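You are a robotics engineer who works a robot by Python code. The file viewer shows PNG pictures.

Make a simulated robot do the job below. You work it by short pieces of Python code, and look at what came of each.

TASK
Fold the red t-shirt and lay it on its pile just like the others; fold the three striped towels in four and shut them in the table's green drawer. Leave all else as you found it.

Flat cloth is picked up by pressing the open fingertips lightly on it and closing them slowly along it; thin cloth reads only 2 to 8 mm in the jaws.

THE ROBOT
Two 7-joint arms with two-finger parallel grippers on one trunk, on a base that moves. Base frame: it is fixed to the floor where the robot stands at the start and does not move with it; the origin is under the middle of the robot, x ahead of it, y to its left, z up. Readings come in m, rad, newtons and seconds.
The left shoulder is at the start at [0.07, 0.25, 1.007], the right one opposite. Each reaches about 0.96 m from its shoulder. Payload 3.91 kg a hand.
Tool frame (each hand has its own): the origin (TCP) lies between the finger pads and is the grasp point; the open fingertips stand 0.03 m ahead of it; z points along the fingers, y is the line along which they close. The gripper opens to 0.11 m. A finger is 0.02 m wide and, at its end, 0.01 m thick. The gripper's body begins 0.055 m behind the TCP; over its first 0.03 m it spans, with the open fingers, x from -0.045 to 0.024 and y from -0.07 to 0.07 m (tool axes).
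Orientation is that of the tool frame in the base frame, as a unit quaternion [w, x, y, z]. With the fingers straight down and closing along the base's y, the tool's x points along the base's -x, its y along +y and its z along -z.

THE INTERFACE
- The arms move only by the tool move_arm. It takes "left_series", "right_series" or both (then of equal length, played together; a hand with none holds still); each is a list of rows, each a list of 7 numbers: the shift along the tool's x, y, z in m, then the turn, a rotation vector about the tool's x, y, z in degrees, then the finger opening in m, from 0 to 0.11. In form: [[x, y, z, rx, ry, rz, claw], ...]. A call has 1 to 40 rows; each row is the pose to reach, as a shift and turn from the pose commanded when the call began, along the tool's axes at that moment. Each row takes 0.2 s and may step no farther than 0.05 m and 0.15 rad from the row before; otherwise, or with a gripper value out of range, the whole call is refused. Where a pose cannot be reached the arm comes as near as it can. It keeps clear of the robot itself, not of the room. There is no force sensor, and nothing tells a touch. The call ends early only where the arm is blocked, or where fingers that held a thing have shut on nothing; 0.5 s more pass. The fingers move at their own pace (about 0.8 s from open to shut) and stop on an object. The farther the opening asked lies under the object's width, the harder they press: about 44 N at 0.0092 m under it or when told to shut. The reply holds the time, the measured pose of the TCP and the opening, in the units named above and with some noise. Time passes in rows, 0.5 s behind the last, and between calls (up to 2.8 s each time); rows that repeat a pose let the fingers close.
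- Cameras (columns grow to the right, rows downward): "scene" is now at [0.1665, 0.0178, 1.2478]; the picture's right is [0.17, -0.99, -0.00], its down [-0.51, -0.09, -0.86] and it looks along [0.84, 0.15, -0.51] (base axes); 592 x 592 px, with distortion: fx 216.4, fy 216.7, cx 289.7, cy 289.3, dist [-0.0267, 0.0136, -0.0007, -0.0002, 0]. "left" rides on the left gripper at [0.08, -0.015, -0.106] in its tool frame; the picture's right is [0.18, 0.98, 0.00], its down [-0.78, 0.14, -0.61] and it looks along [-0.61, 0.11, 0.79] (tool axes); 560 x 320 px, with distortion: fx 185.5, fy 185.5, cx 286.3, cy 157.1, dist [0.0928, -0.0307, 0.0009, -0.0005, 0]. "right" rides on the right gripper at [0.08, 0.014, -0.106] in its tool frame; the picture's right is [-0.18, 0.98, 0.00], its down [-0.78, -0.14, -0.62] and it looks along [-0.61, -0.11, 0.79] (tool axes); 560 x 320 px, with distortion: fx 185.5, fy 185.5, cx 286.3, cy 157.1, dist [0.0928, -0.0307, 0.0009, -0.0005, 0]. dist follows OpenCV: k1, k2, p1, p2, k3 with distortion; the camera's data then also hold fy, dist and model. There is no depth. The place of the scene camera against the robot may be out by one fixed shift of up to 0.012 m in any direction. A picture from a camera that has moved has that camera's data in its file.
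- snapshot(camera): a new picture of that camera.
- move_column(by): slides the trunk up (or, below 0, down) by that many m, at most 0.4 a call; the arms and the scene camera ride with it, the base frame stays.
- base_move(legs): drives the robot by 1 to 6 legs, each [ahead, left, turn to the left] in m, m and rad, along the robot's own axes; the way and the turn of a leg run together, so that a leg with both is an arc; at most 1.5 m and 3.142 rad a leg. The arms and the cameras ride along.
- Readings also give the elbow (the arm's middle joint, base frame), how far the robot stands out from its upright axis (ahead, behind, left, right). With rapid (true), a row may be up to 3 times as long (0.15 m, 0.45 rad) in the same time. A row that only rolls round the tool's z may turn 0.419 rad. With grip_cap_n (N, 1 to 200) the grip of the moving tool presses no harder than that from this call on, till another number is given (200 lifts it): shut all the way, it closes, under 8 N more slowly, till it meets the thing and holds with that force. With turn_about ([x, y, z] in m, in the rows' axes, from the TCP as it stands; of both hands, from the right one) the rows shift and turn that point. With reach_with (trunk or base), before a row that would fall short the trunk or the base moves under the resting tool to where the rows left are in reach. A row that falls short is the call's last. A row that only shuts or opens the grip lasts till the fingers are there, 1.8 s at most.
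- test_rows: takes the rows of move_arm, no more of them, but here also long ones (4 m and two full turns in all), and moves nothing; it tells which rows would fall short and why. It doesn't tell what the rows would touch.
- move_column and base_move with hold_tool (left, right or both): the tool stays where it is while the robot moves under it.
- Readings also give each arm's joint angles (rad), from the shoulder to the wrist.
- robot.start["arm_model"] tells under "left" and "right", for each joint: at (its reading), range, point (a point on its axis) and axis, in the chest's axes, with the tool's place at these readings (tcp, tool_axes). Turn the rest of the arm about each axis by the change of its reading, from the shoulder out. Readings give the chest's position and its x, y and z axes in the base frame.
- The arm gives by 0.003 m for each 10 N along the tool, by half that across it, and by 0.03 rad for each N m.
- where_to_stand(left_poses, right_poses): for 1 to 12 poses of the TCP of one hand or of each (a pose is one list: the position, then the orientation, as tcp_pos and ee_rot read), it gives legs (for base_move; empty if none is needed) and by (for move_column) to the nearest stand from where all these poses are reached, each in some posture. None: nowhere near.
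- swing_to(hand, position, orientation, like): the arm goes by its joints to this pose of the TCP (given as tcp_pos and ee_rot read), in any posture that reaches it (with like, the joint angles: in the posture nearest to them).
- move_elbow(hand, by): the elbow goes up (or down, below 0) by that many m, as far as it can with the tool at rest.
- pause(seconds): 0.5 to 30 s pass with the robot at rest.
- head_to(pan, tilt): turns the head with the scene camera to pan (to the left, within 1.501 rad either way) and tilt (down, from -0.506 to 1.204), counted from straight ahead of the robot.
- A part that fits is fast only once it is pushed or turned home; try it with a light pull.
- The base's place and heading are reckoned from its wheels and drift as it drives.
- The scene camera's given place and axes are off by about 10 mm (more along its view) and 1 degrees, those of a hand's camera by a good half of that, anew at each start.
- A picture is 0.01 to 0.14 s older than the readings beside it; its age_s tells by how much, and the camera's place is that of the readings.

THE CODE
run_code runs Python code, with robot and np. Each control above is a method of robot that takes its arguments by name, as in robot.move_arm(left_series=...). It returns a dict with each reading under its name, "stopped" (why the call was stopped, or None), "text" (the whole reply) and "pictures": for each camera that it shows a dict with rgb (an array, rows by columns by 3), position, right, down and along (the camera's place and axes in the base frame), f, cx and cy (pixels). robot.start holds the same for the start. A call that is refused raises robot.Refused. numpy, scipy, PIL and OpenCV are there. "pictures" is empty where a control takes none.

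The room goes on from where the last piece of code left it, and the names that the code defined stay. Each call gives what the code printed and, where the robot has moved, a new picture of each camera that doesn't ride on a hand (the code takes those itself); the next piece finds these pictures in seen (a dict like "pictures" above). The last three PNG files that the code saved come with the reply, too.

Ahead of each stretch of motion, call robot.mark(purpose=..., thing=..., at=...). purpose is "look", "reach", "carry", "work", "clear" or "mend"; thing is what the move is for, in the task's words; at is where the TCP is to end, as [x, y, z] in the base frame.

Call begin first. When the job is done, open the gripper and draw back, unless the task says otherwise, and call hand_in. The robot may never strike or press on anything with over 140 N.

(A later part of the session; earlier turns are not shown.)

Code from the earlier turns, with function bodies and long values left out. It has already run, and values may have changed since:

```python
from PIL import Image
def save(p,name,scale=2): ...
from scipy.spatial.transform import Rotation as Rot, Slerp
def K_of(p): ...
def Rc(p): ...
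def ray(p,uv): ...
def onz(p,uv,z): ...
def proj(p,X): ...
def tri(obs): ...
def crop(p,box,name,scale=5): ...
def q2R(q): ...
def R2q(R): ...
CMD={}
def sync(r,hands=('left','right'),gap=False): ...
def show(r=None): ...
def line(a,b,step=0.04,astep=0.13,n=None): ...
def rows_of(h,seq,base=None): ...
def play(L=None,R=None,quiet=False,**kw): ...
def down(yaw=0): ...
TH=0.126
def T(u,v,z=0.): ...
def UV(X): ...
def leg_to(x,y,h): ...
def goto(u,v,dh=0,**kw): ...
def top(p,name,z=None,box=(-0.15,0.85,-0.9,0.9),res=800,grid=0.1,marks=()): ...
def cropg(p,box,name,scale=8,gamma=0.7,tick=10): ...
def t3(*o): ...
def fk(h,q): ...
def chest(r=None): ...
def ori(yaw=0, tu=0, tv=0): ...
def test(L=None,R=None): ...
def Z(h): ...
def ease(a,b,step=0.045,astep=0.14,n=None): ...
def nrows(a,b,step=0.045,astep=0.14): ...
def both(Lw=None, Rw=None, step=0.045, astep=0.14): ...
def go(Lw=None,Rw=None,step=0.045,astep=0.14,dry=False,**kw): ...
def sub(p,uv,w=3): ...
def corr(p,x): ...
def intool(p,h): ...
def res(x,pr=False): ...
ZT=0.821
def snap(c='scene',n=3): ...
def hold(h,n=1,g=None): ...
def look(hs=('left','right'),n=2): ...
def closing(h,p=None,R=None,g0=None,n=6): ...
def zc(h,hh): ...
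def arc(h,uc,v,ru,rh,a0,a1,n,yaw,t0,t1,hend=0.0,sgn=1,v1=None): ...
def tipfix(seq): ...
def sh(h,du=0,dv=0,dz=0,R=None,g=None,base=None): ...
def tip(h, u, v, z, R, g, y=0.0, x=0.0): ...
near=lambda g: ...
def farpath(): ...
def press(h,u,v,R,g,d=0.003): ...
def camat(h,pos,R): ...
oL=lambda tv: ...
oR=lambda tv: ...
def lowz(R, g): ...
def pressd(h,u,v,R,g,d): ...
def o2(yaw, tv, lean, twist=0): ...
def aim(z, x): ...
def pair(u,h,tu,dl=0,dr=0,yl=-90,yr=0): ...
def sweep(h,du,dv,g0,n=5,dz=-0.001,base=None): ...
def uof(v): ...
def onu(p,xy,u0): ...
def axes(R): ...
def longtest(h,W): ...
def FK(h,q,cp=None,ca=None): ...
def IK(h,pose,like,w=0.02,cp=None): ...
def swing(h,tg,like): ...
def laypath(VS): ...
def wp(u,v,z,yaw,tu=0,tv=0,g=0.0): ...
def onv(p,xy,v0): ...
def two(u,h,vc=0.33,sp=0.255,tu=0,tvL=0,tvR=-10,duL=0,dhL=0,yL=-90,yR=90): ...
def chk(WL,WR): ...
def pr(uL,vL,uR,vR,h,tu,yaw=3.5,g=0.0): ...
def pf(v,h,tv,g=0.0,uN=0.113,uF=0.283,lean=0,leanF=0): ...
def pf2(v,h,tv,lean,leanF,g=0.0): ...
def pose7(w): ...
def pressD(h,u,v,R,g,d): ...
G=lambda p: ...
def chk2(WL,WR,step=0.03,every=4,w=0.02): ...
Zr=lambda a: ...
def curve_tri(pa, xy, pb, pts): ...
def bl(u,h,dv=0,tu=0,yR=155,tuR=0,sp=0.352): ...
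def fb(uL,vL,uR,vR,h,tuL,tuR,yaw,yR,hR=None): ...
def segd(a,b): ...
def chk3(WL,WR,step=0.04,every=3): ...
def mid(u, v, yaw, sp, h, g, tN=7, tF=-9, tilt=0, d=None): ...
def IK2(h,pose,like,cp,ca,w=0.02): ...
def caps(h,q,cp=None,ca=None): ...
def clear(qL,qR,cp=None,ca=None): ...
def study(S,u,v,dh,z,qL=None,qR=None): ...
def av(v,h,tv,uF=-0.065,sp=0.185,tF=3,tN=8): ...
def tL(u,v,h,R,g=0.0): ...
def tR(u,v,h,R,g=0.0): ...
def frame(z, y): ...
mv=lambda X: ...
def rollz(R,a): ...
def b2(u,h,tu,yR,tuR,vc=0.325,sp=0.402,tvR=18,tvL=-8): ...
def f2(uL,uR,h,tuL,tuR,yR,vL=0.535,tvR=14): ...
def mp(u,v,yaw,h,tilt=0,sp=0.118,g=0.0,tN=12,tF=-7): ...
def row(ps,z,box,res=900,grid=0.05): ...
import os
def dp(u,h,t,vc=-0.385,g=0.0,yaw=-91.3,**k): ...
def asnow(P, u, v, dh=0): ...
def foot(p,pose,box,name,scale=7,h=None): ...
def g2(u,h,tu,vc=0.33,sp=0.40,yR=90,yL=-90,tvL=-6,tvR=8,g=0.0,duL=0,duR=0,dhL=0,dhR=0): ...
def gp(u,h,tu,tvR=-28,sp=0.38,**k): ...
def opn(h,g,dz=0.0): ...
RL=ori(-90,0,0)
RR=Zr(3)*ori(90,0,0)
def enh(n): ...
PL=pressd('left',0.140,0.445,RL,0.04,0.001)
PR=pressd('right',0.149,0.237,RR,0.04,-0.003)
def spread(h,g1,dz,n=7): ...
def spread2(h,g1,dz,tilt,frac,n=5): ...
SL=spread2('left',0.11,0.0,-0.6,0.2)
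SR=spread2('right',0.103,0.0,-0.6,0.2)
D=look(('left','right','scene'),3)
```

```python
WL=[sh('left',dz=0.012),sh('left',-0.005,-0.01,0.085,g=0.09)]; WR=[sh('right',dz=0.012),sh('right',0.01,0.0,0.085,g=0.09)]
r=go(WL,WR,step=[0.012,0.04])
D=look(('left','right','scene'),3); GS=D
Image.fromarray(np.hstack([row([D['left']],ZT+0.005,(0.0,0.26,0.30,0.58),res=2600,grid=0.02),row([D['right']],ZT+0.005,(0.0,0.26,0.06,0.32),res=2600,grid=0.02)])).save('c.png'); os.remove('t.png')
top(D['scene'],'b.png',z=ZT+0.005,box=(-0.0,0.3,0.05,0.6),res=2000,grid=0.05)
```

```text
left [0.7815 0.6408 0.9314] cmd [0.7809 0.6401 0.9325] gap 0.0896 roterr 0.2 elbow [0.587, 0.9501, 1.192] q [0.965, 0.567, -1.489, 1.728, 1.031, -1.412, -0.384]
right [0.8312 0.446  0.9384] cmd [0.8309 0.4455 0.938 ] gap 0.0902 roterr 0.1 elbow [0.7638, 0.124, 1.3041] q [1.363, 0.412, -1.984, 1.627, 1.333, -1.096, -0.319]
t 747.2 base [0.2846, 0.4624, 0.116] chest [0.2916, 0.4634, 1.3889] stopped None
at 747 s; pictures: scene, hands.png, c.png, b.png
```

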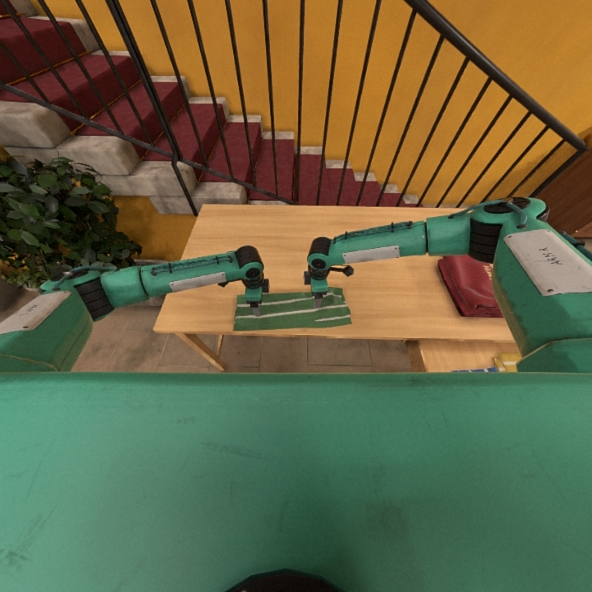

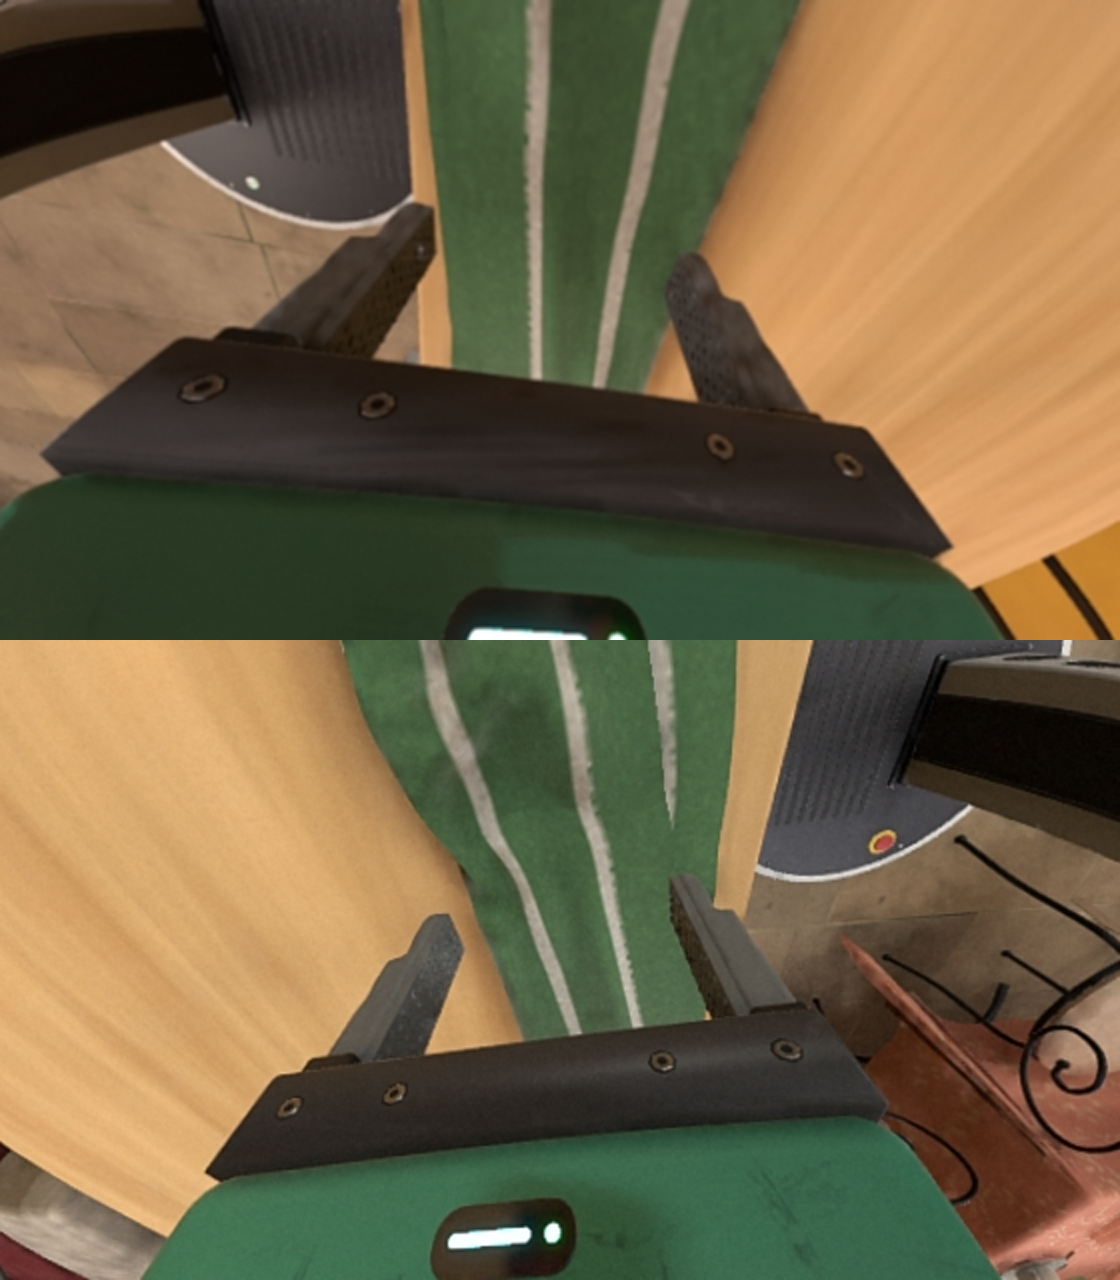

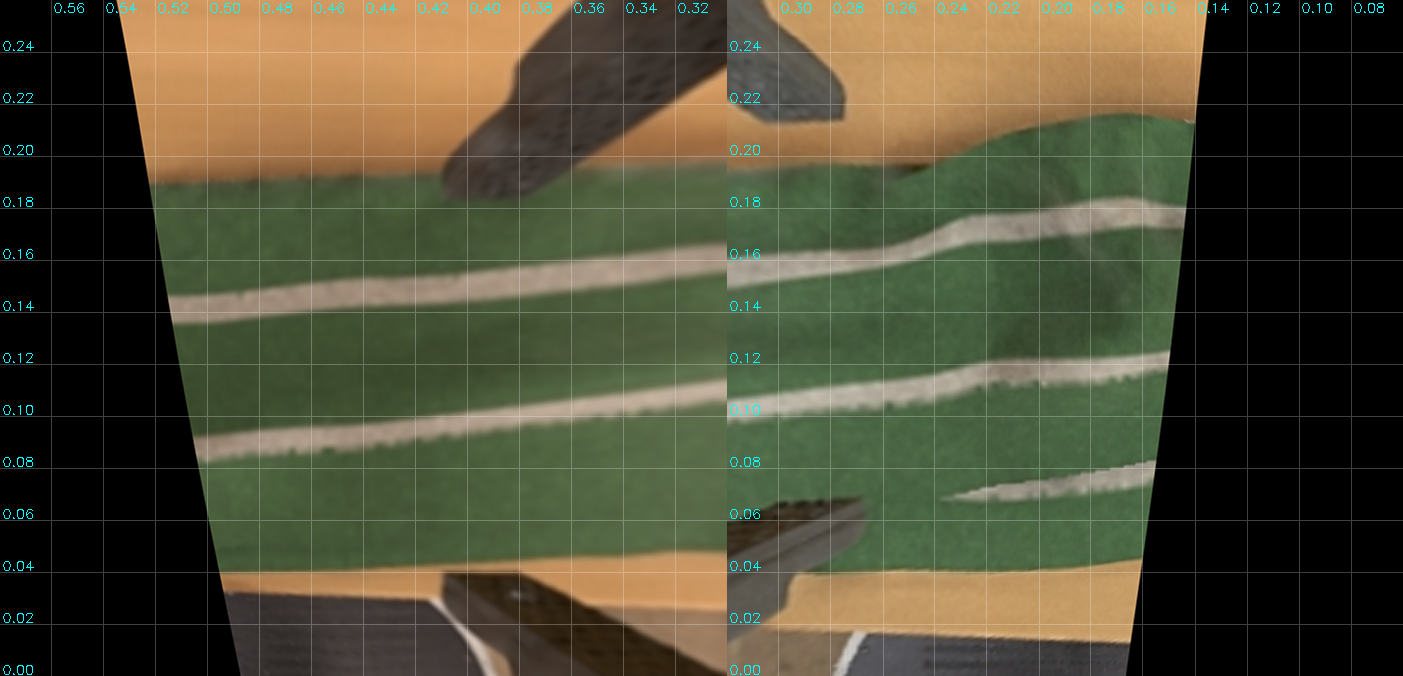

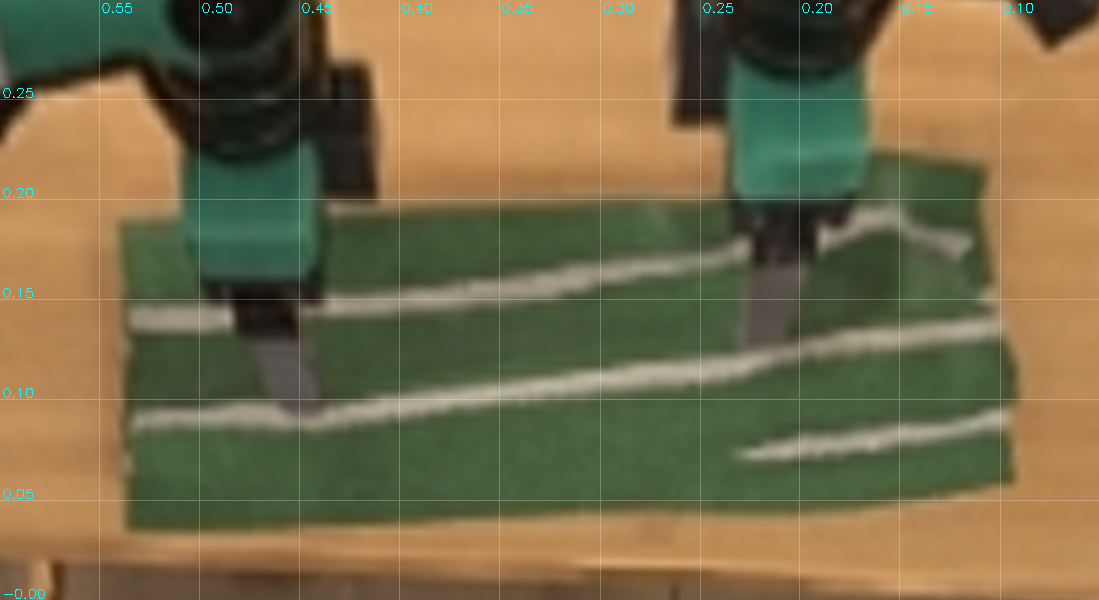

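```python
W=[mid(0.122,0.328,-68,0.165,ZT+0.08,0.08,5,-3),mid(0.123,0.322,-45,0.125,ZT+0.07,0.07,10,-6),mid(0.124,0.318,-20,0.11,ZT+0.055,0.064,13,-8),mid(0.124,0.316,2,0.103,ZT+0.035,0.062,14,-9)]
Pp=mid(0.124,0.316,2,0.103,0,0.062,14,-9,d=0.002)
chk3([w[0] for w in W+[Pp]],[w[1] for w in W+[Pp]]); t=go([w[0] for w in W+[Pp]],[w[1] for w in W+[Pp]],dry=True); print(t['text'])
```

```text
2 [ 0.88  0.55 -1.42  1.78  0.95 -1.39  0.03] 0.0 [ 1.35  0.38 -1.97  1.53  1.4  -1.05 -0.74] 0.0 (0.076, 'wrist', 'wrist')
5 [ 0.77  0.49 -1.36  1.81  0.77 -1.39  0.48] 0.0 [ 1.32  0.3  -1.95  1.39  1.51 -1.06 -1.24] 0.0 (0.05, 'wrist', 'wrist')
8 [ 0.69  0.42 -1.32  1.8   0.61 -1.44  0.82] 0.0 [ 1.29  0.23 -1.94  1.28  1.56 -1.09 -1.62] 0.0 (0.041, 'wrist', 'wrist')
11 [ 0.61  0.31 -1.28  1.73  0.45 -1.52  1.16] 0.0 [ 1.26  0.15 -1.94  1.16  1.59 -1.14 -2.02] 0.0 (0.04, 'wrist', 'wrist')
13 [ 0.56  0.26 -1.28  1.61  0.37 -1.47  1.27] 0.0 [ 1.19  0.08 -1.95  1.01  1.58 -1.12 -2.2 ] 0.0 (0.044, 'back', 'back')
worst (0.04, 'wrist', 'wrist')
every row is in reach
every row is in reach
at 747 s; pictures: scene
```

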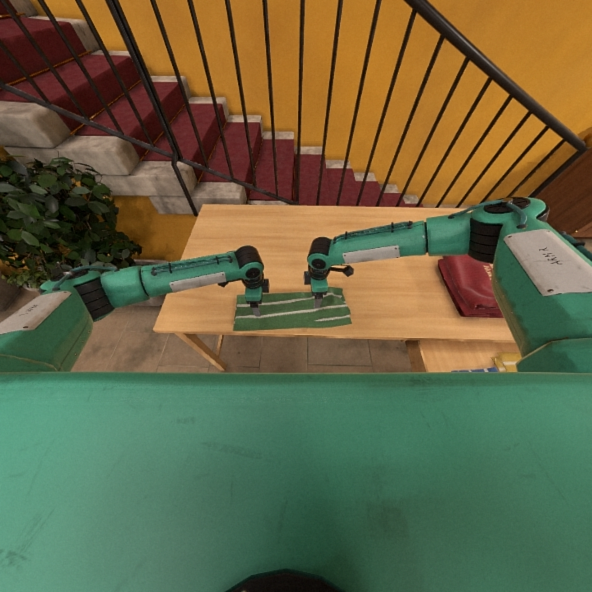

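```python
robot.mark(purpose='reach',thing='green striped towel',at=[float(x) for x in Pp[0][0]])
r=go([w[0] for w in W],[w[1] for w in W],step=0.04,astep=0.13)
D=look(('left','right'),3); GM=D
a=row([D['left']],ZT+0.004,(0.0,0.24,0.06,0.58),res=2400,grid=0.02); b=row([D['right']],ZT+0.006,(0.0,0.24,0.06,0.58),res=2400,grid=0.02)
Image.fromarray(np.vstack([a,b])).save('c.png'); os.remove('t.png')
foot(D['left'],Pp[0],(215,55,345,150),'a.png',scale=8); enh('a.png')
```

```text
left [0.7541 0.5149 0.884 ] cmd [0.7536 0.5147 0.8851] gap 0.0636 roterr 0.3 elbow [0.536, 0.837, 1.0697] q [0.595, 0.278, -1.283, 1.696, 0.405, -1.546, 1.288]
right [0.8683 0.5333 0.8892] cmd [0.8671 0.5331 0.8886] gap 0.0608 roterr 0.1 elbow [0.7639, 0.2408, 1.2603] q [1.258, 0.115, -1.953, 1.124, 1.592, -1.148, -2.147]
t 750.7 base [0.2846, 0.4624, 0.116] chest [0.2917, 0.4636, 1.3897] stopped None
at 751 s; pictures: scene, hands.png, c.png, a.png
```

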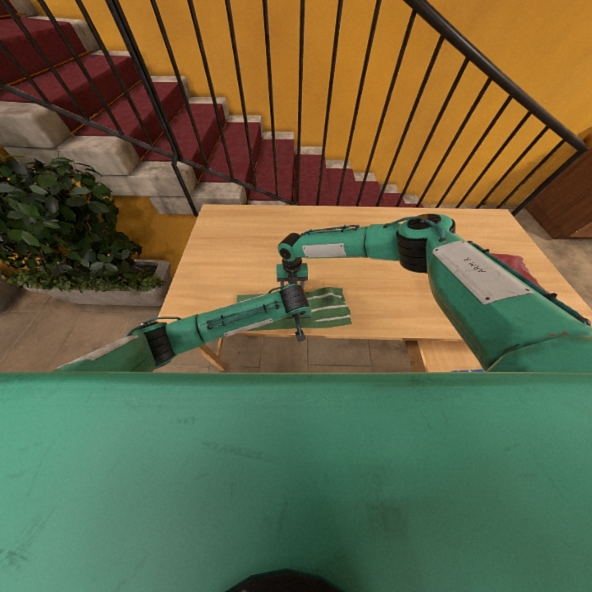

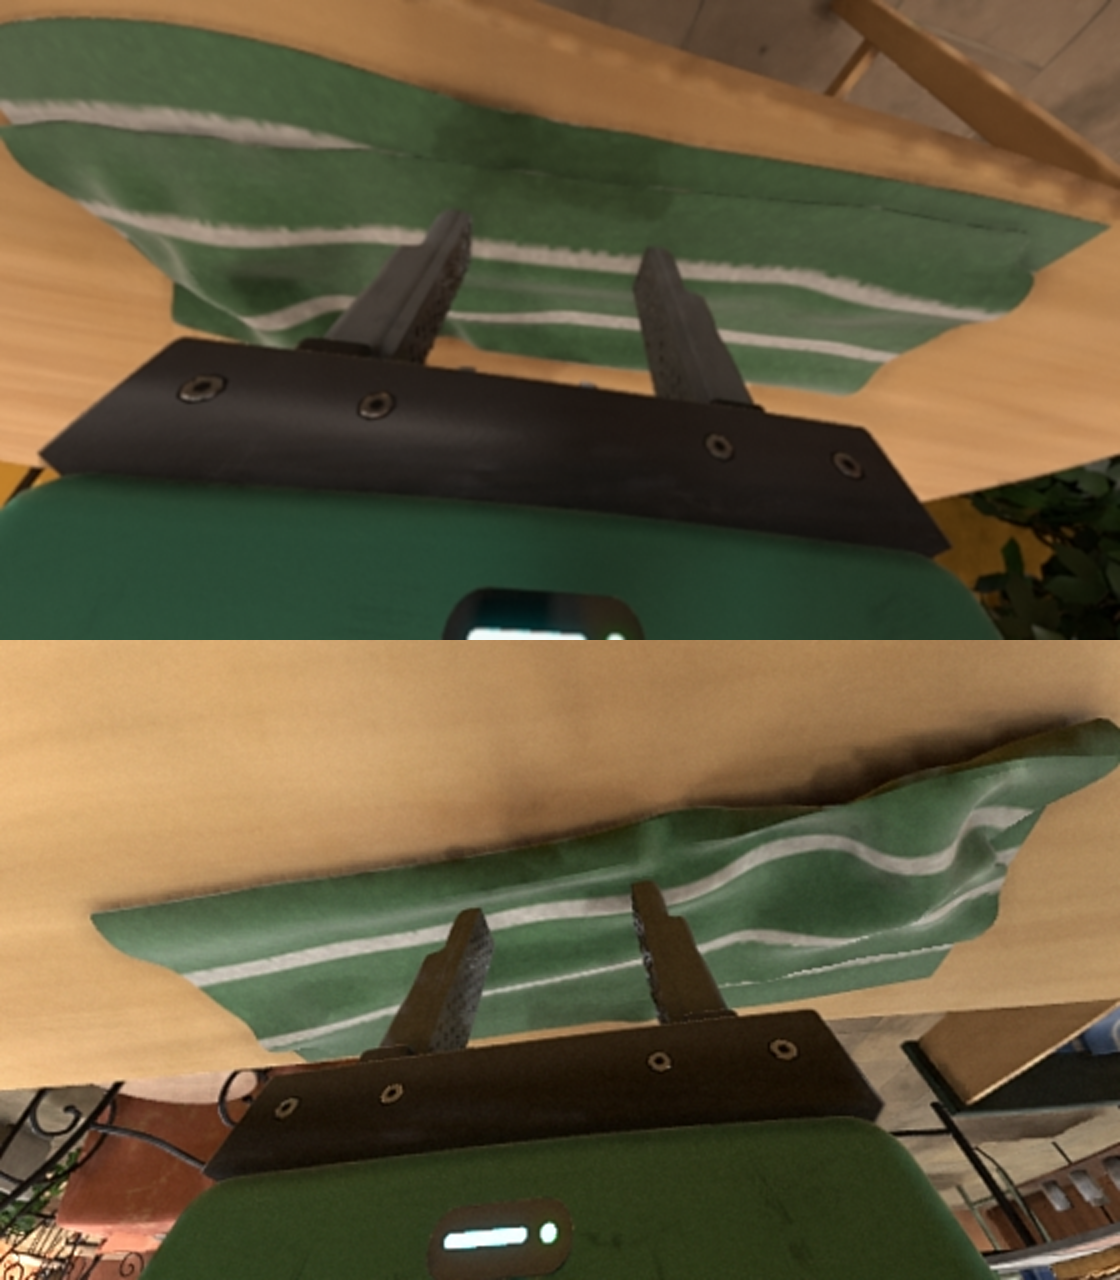

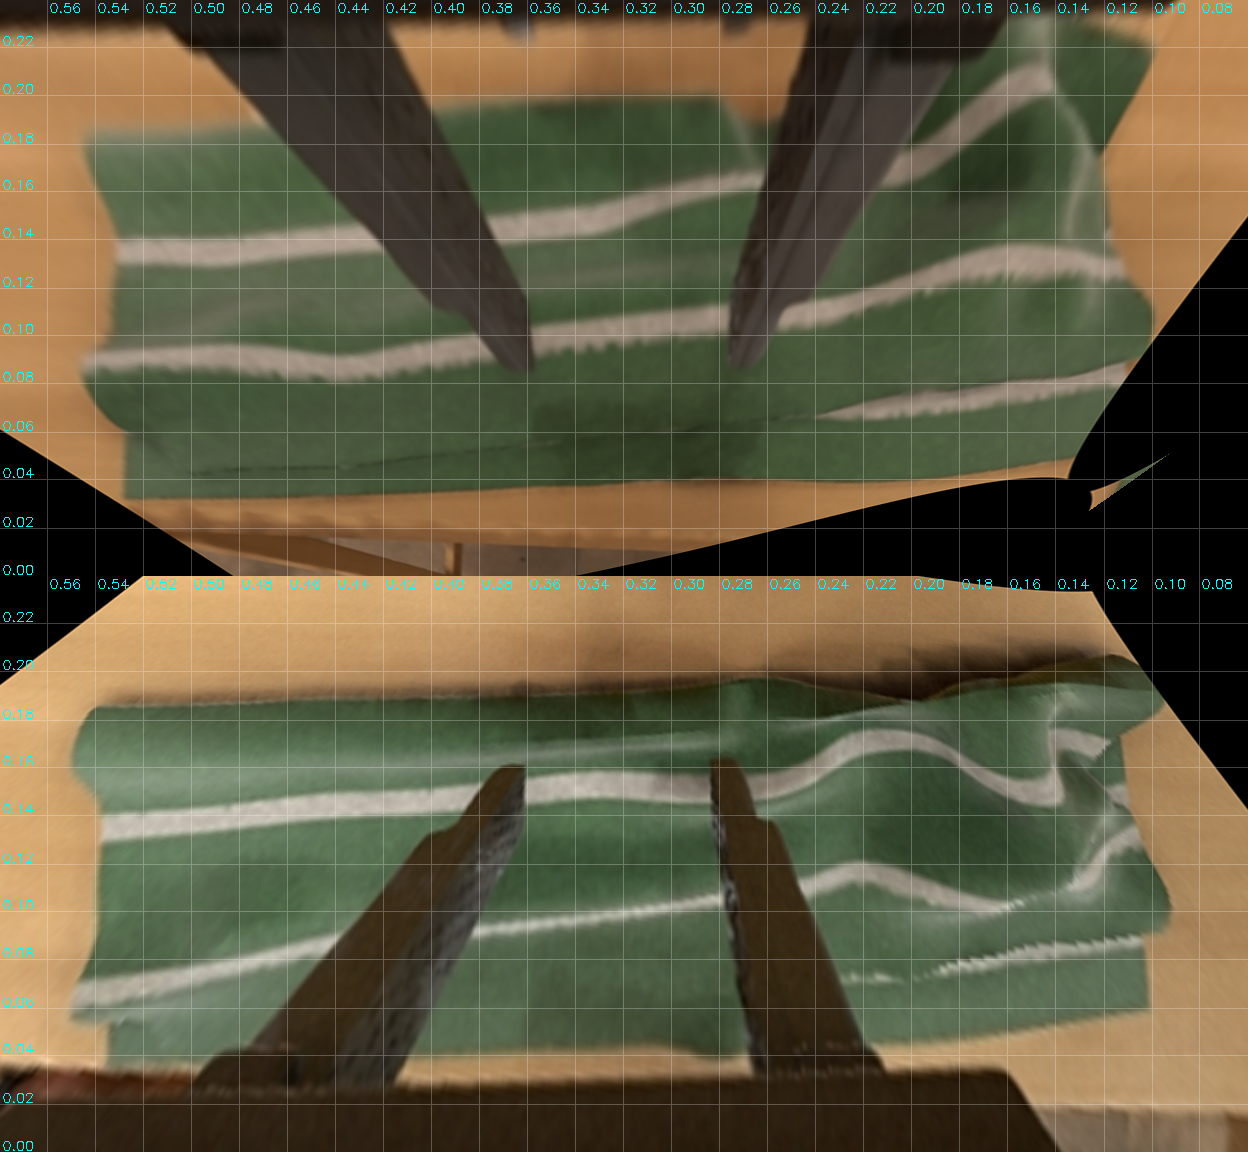

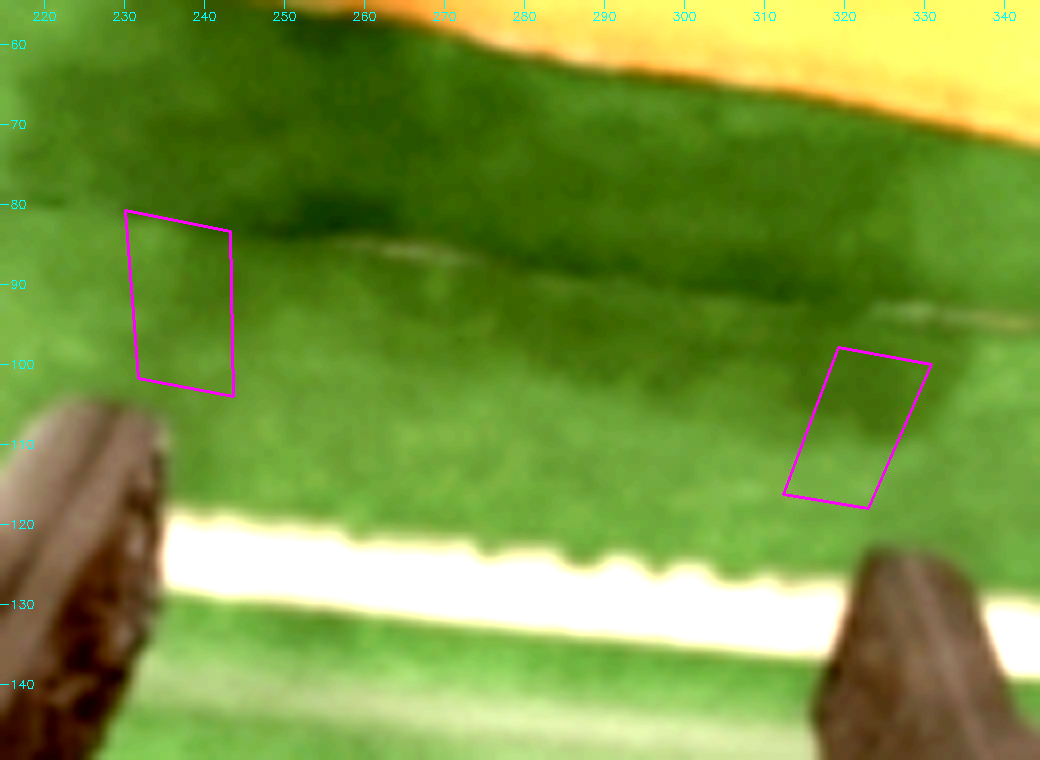

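```python
GU,GV,GY,GSP=0.1145,0.315,2.5,0.116
P=mid(GU,GV,GY,GSP,0,0.062,13,-8,d=0.002)
P=(sh('left',dz=-0.002,base=P[0]),sh('right',dz=0.002,base=P[1]))
print([UV(p[0]+p[1].apply([0,0,0.03])) for p in P])
r=go([sh('left',dz=0.012,base=P[0]),P[0]],[sh('right',dz=0.012,base=P[1]),P[1]],step=[0.018,0.007])
D=look(('left','right'),3)
cropg(D['left'],(205,70,355,165),'a.png',scale=7); enh('a.png')
```

```text
[array([0.0566, 0.3125, 0.8182]), array([0.1724, 0.3175, 0.8244])]
left [0.7394 0.511  0.8503] cmd [0.7385 0.511  0.8475] gap 0.0608 roterr 0.3 elbow [0.5249, 0.8309, 1.0609] q [0.56, 0.267, -1.311, 1.642, 0.38, -1.492, 1.307]
right [0.8649 0.5328 0.8566] cmd [0.8636 0.5324 0.8541] gap 0.0608 roterr 0.1 elbow [0.756, 0.2491, 1.2379] q [1.203, 0.093, -1.96, 1.061, 1.555, -1.108, -2.169]
t 752.0 base [0.2846, 0.4624, 0.116] chest [0.29, 0.4634, 1.3893] stopped None
at 752 s; pictures: scene, hands.png, a.png
```

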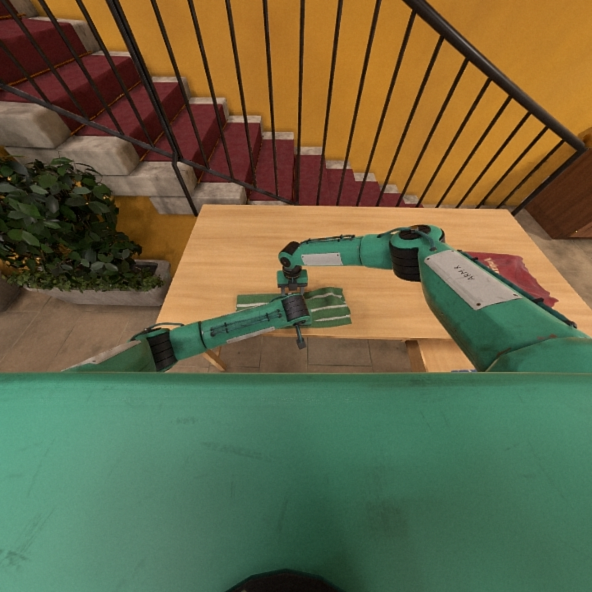

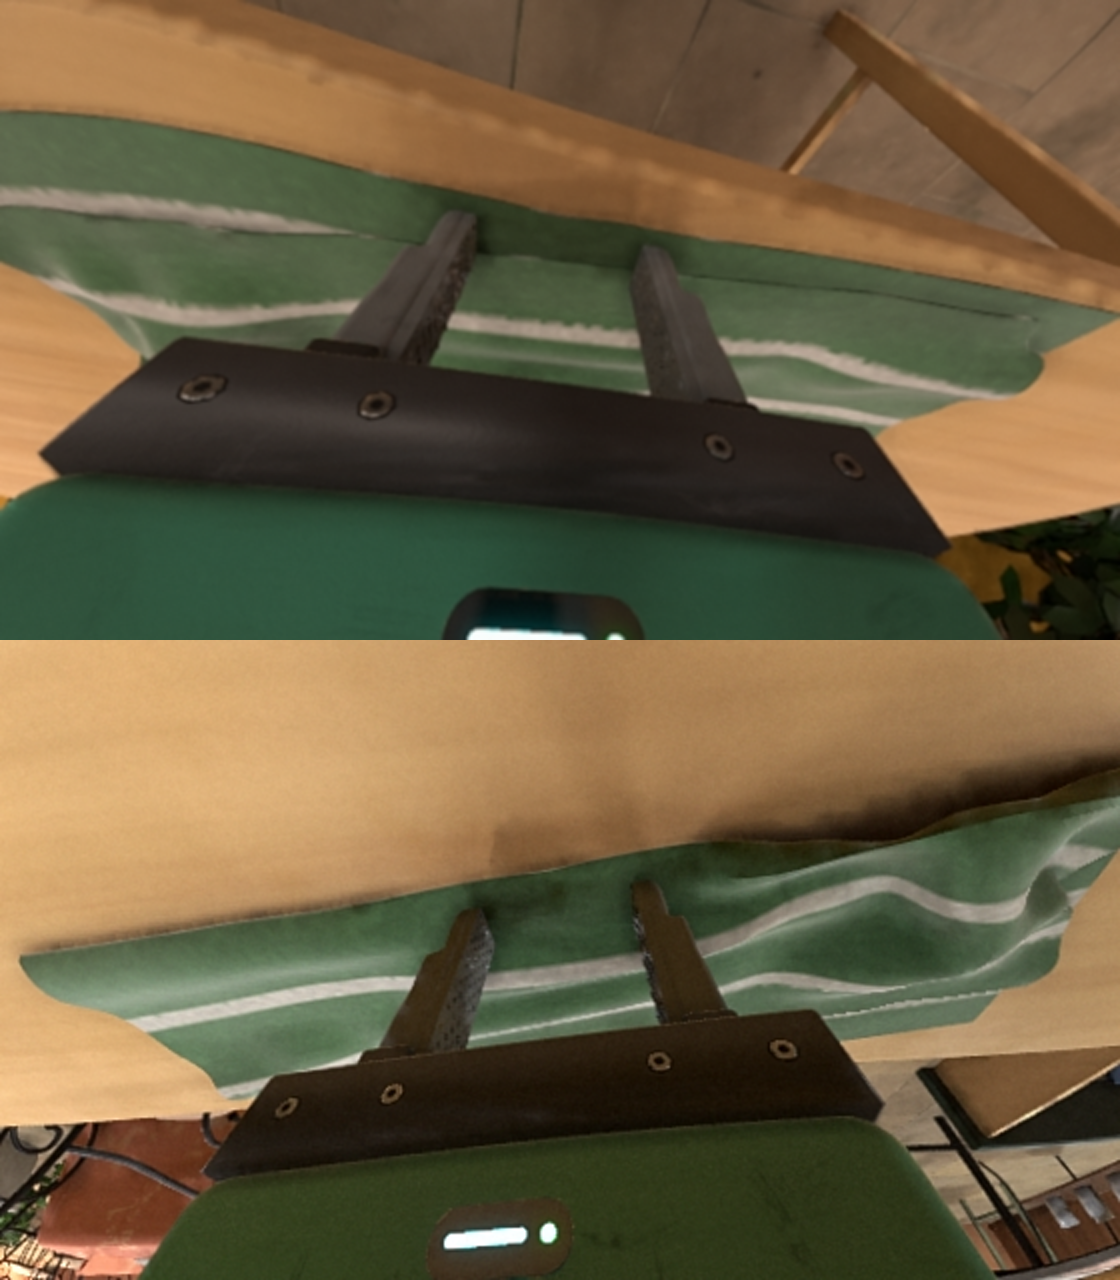

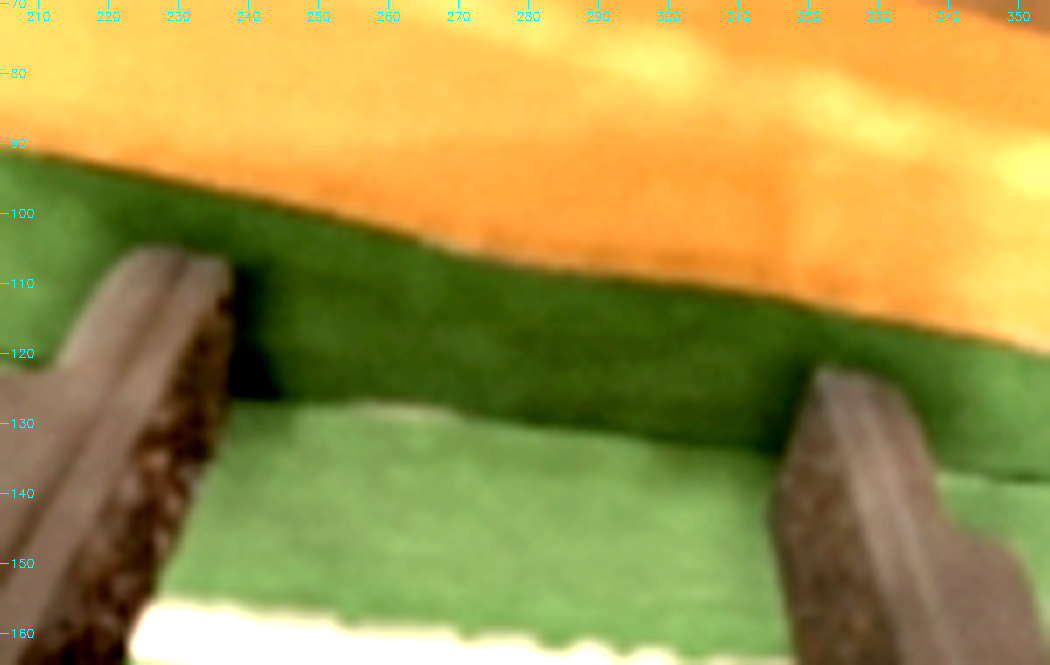

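```python
robot.mark(purpose='work',thing='green striped towel',at=[float(x) for x in P[0][0]])
pl=sh('left',dz=-0.0003); pr_=sh('right',dz=-0.001)
r=play(closing('left',pl[0],n=8),closing('right',pr_[0],n=8))
if r['stopped']:
    r=play([sh('left',dz=-0.0005,g=0.0)]*2,[sh('right',dz=-0.0005,g=0.0)]*2)
D=look(('left','right'),2)
cropg(D['left'],(230,80,330,200),'a.png',scale=7)
```

```text
left [0.7396 0.5111 0.851 ] cmd [0.7385 0.511  0.8472] gap 0.0068 roterr 0.6 elbow [0.5249, 0.8309, 1.0609] q [0.559, 0.267, -1.309, 1.644, 0.377, -1.492, 1.307]
right [0.8652 0.5331 0.8565] cmd [0.8636 0.5324 0.8531] gap 0.0021 roterr 0.4 elbow [0.7549, 0.2471, 1.2379] q [1.201, 0.096, -1.957, 1.063, 1.552, -1.103, -2.171]
t 754.9 base [0.2846, 0.4624, 0.116] chest [0.2896, 0.4636, 1.3891] stopped None
at 755 s; pictures: scene, hands.png, a.png
```

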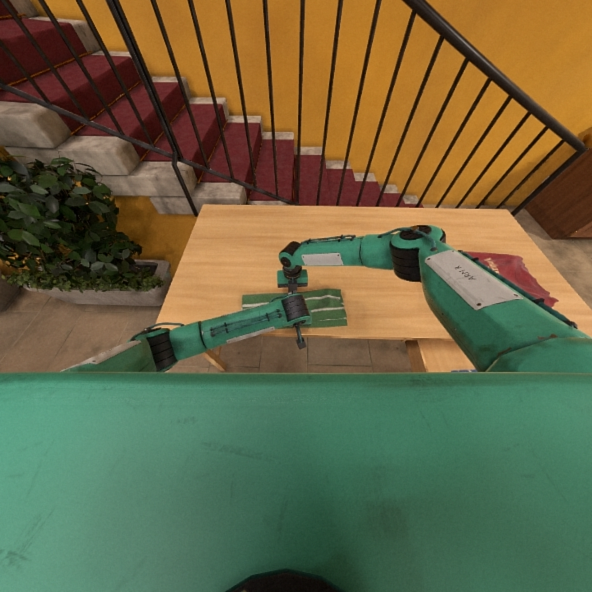

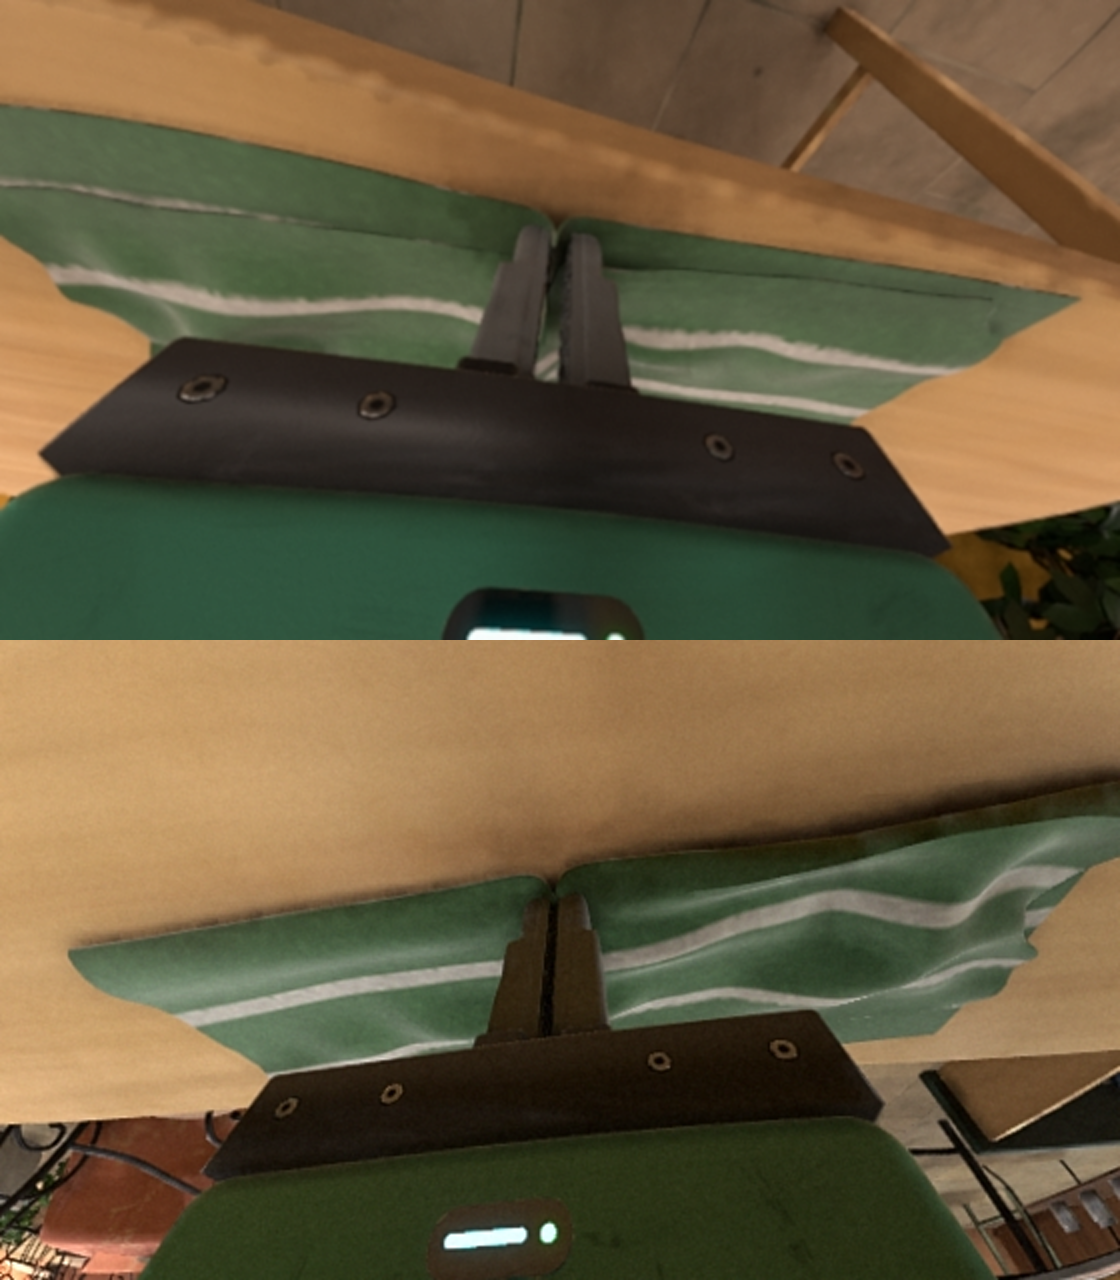

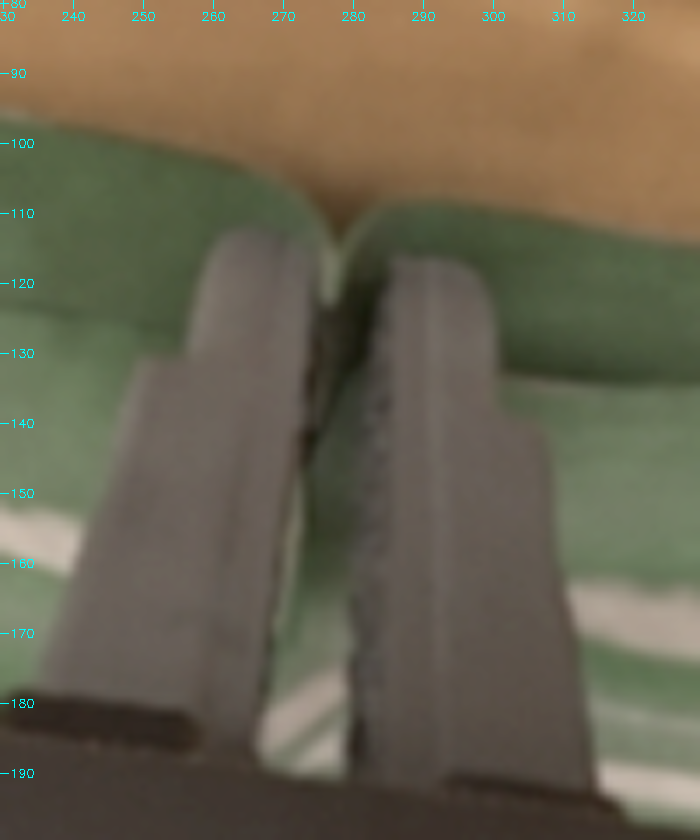

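```python
def mg(u,v,yaw,h,tilt=0,g=0.0): return mid(u,v,yaw,GSP,h,g,13,-8,tilt)
W=[(sh('left',dz=0.003),sh('right',dz=0.003))]+[mg(GU+0.001,GV,GY,ZT+h) for h in (0.02,0.07)]
r=go([w[0] for w in W],[w[1] for w in W],step=[0.002,0.011,0.02])
D=look(('left','right'),2)
```

```text
left [0.7396 0.5121 0.919 ] cmd [0.7395 0.5111 0.9202] gap 0.004 roterr 0.1 elbow [0.5409, 0.8409, 1.074] q [0.613, 0.286, -1.269, 1.798, 0.445, -1.646, 1.326]
right [0.8658 0.5325 0.9242] cmd [0.8646 0.5325 0.9237] gap 0.0021 roterr 0.3 elbow [0.7722, 0.2261, 1.2819] q [1.318, 0.155, -1.941, 1.234, 1.583, -1.169, -2.089]
t 756.8 base [0.2846, 0.4624, 0.116] chest [0.2916, 0.4637, 1.3884] stopped None
at 757 s; pictures: scene, hands.png
```

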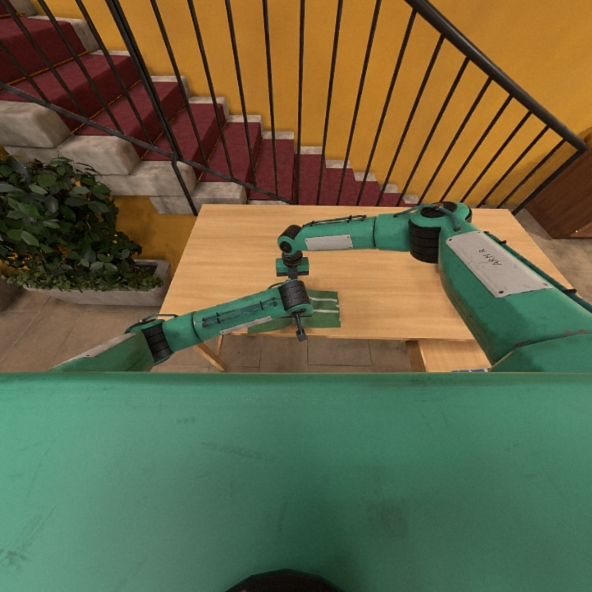

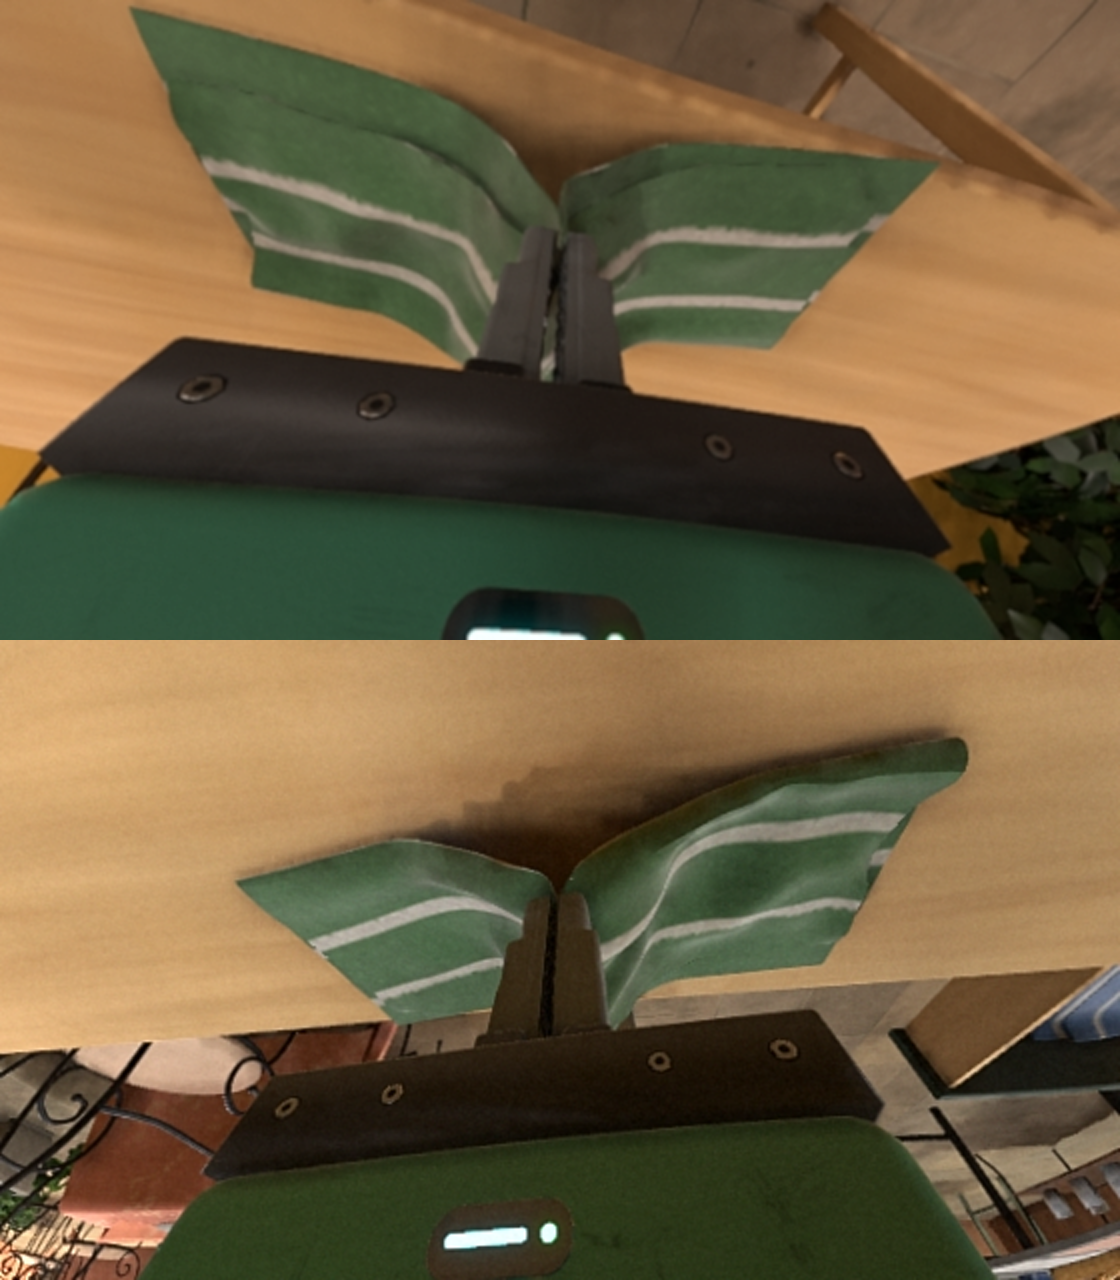

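```python
W=[mg(GU+0.008,GV,GY,ZT+0.22),mg(GU+0.01,GV,GY,ZT+0.255)]+[mg(GU+0.01-0.025*k,GV,GY-92.5*k,ZT+0.265) for k in (0.25,0.5,0.75,1)]
chk3([w[0] for w in W],[w[1] for w in W]); t=go([w[0] for w in W],[w[1] for w in W],dry=True); print(t['text'])
if 'every' in t['text']:
    robot.mark(purpose='work',thing='green striped towel',at=[float(x) for x in W[-1][0][0]])
    r=go([w[0] for w in W],[w[1] for w in W],step=[0.025,0.02,0.03,0.03,0.03,0.03],astep=0.11)
    D=look(('left','right','scene'),2); GQ=D
    cropg(D['scene'],(220,220,370,340),'a.png',scale=7)
```

```text
2 [ 0.72  0.25 -1.17  1.95  0.58 -1.89  1.35] 0.0 [ 1.48  0.21 -1.87  1.38  1.67 -1.3  -2.04] 0.0 (0.047, 'wrist', 'wrist')
5 [ 0.9   0.28 -1.16  2.04  0.79 -1.95  1.32] 0.0 [ 1.58  0.27 -1.82  1.47  1.75 -1.37 -1.9 ] 0.0 (0.043, 'wrist', 'wrist')
8 [ 0.94  0.4  -1.16  2.1   0.91 -1.82  0.93] 0.0 [ 1.61  0.36 -1.83  1.58  1.75 -1.31 -1.48] 0.0 (0.047, 'wrist', 'wrist')
11 [ 0.97  0.5  -1.16  2.09  1.03 -1.7   0.49] 0.0 [ 1.62  0.45 -1.85  1.71  1.71 -1.23 -1.03] 0.0 (0.051, 'back', 'back')
14 [ 1.01  0.54 -1.17  2.02  1.16 -1.62  0.03] 0.0 [ 1.65  0.51 -1.88  1.85  1.63 -1.17 -0.54] 0.0 (0.051, 'back', 'back')
16 [ 1.04  0.54 -1.17  1.95  1.25 -1.6  -0.29] 0.0 [ 1.66  0.54 -1.9   1.94  1.57 -1.14 -0.19] 0.0 (0.053, 'back', 'back')
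worst (0.043, 'wrist', 'wrist')
every row is in reach
every row is in reach
left [0.7798 0.5841 1.1139] cmd [0.7793 0.5842 1.1152] gap 0.0038 roterr 0.3 elbow [0.6201, 0.9639, 1.273] q [1.211, 0.593, -1.386, 1.962, 1.339, -1.443, -0.237]
right [0.796  0.4578 1.1191] cmd [0.7952 0.4583 1.1187] gap 0.0021 roterr 0.4 elbow [0.7582, 0.077, 1.4182] q [1.665, 0.539, -1.906, 1.953, 1.559, -1.133, -0.183]
t 762.2 base [0.2846, 0.4624, 0.116] chest [0.2918, 0.4635, 1.3904] stopped None
at 764 s; pictures: scene, hands.png, a.png
```

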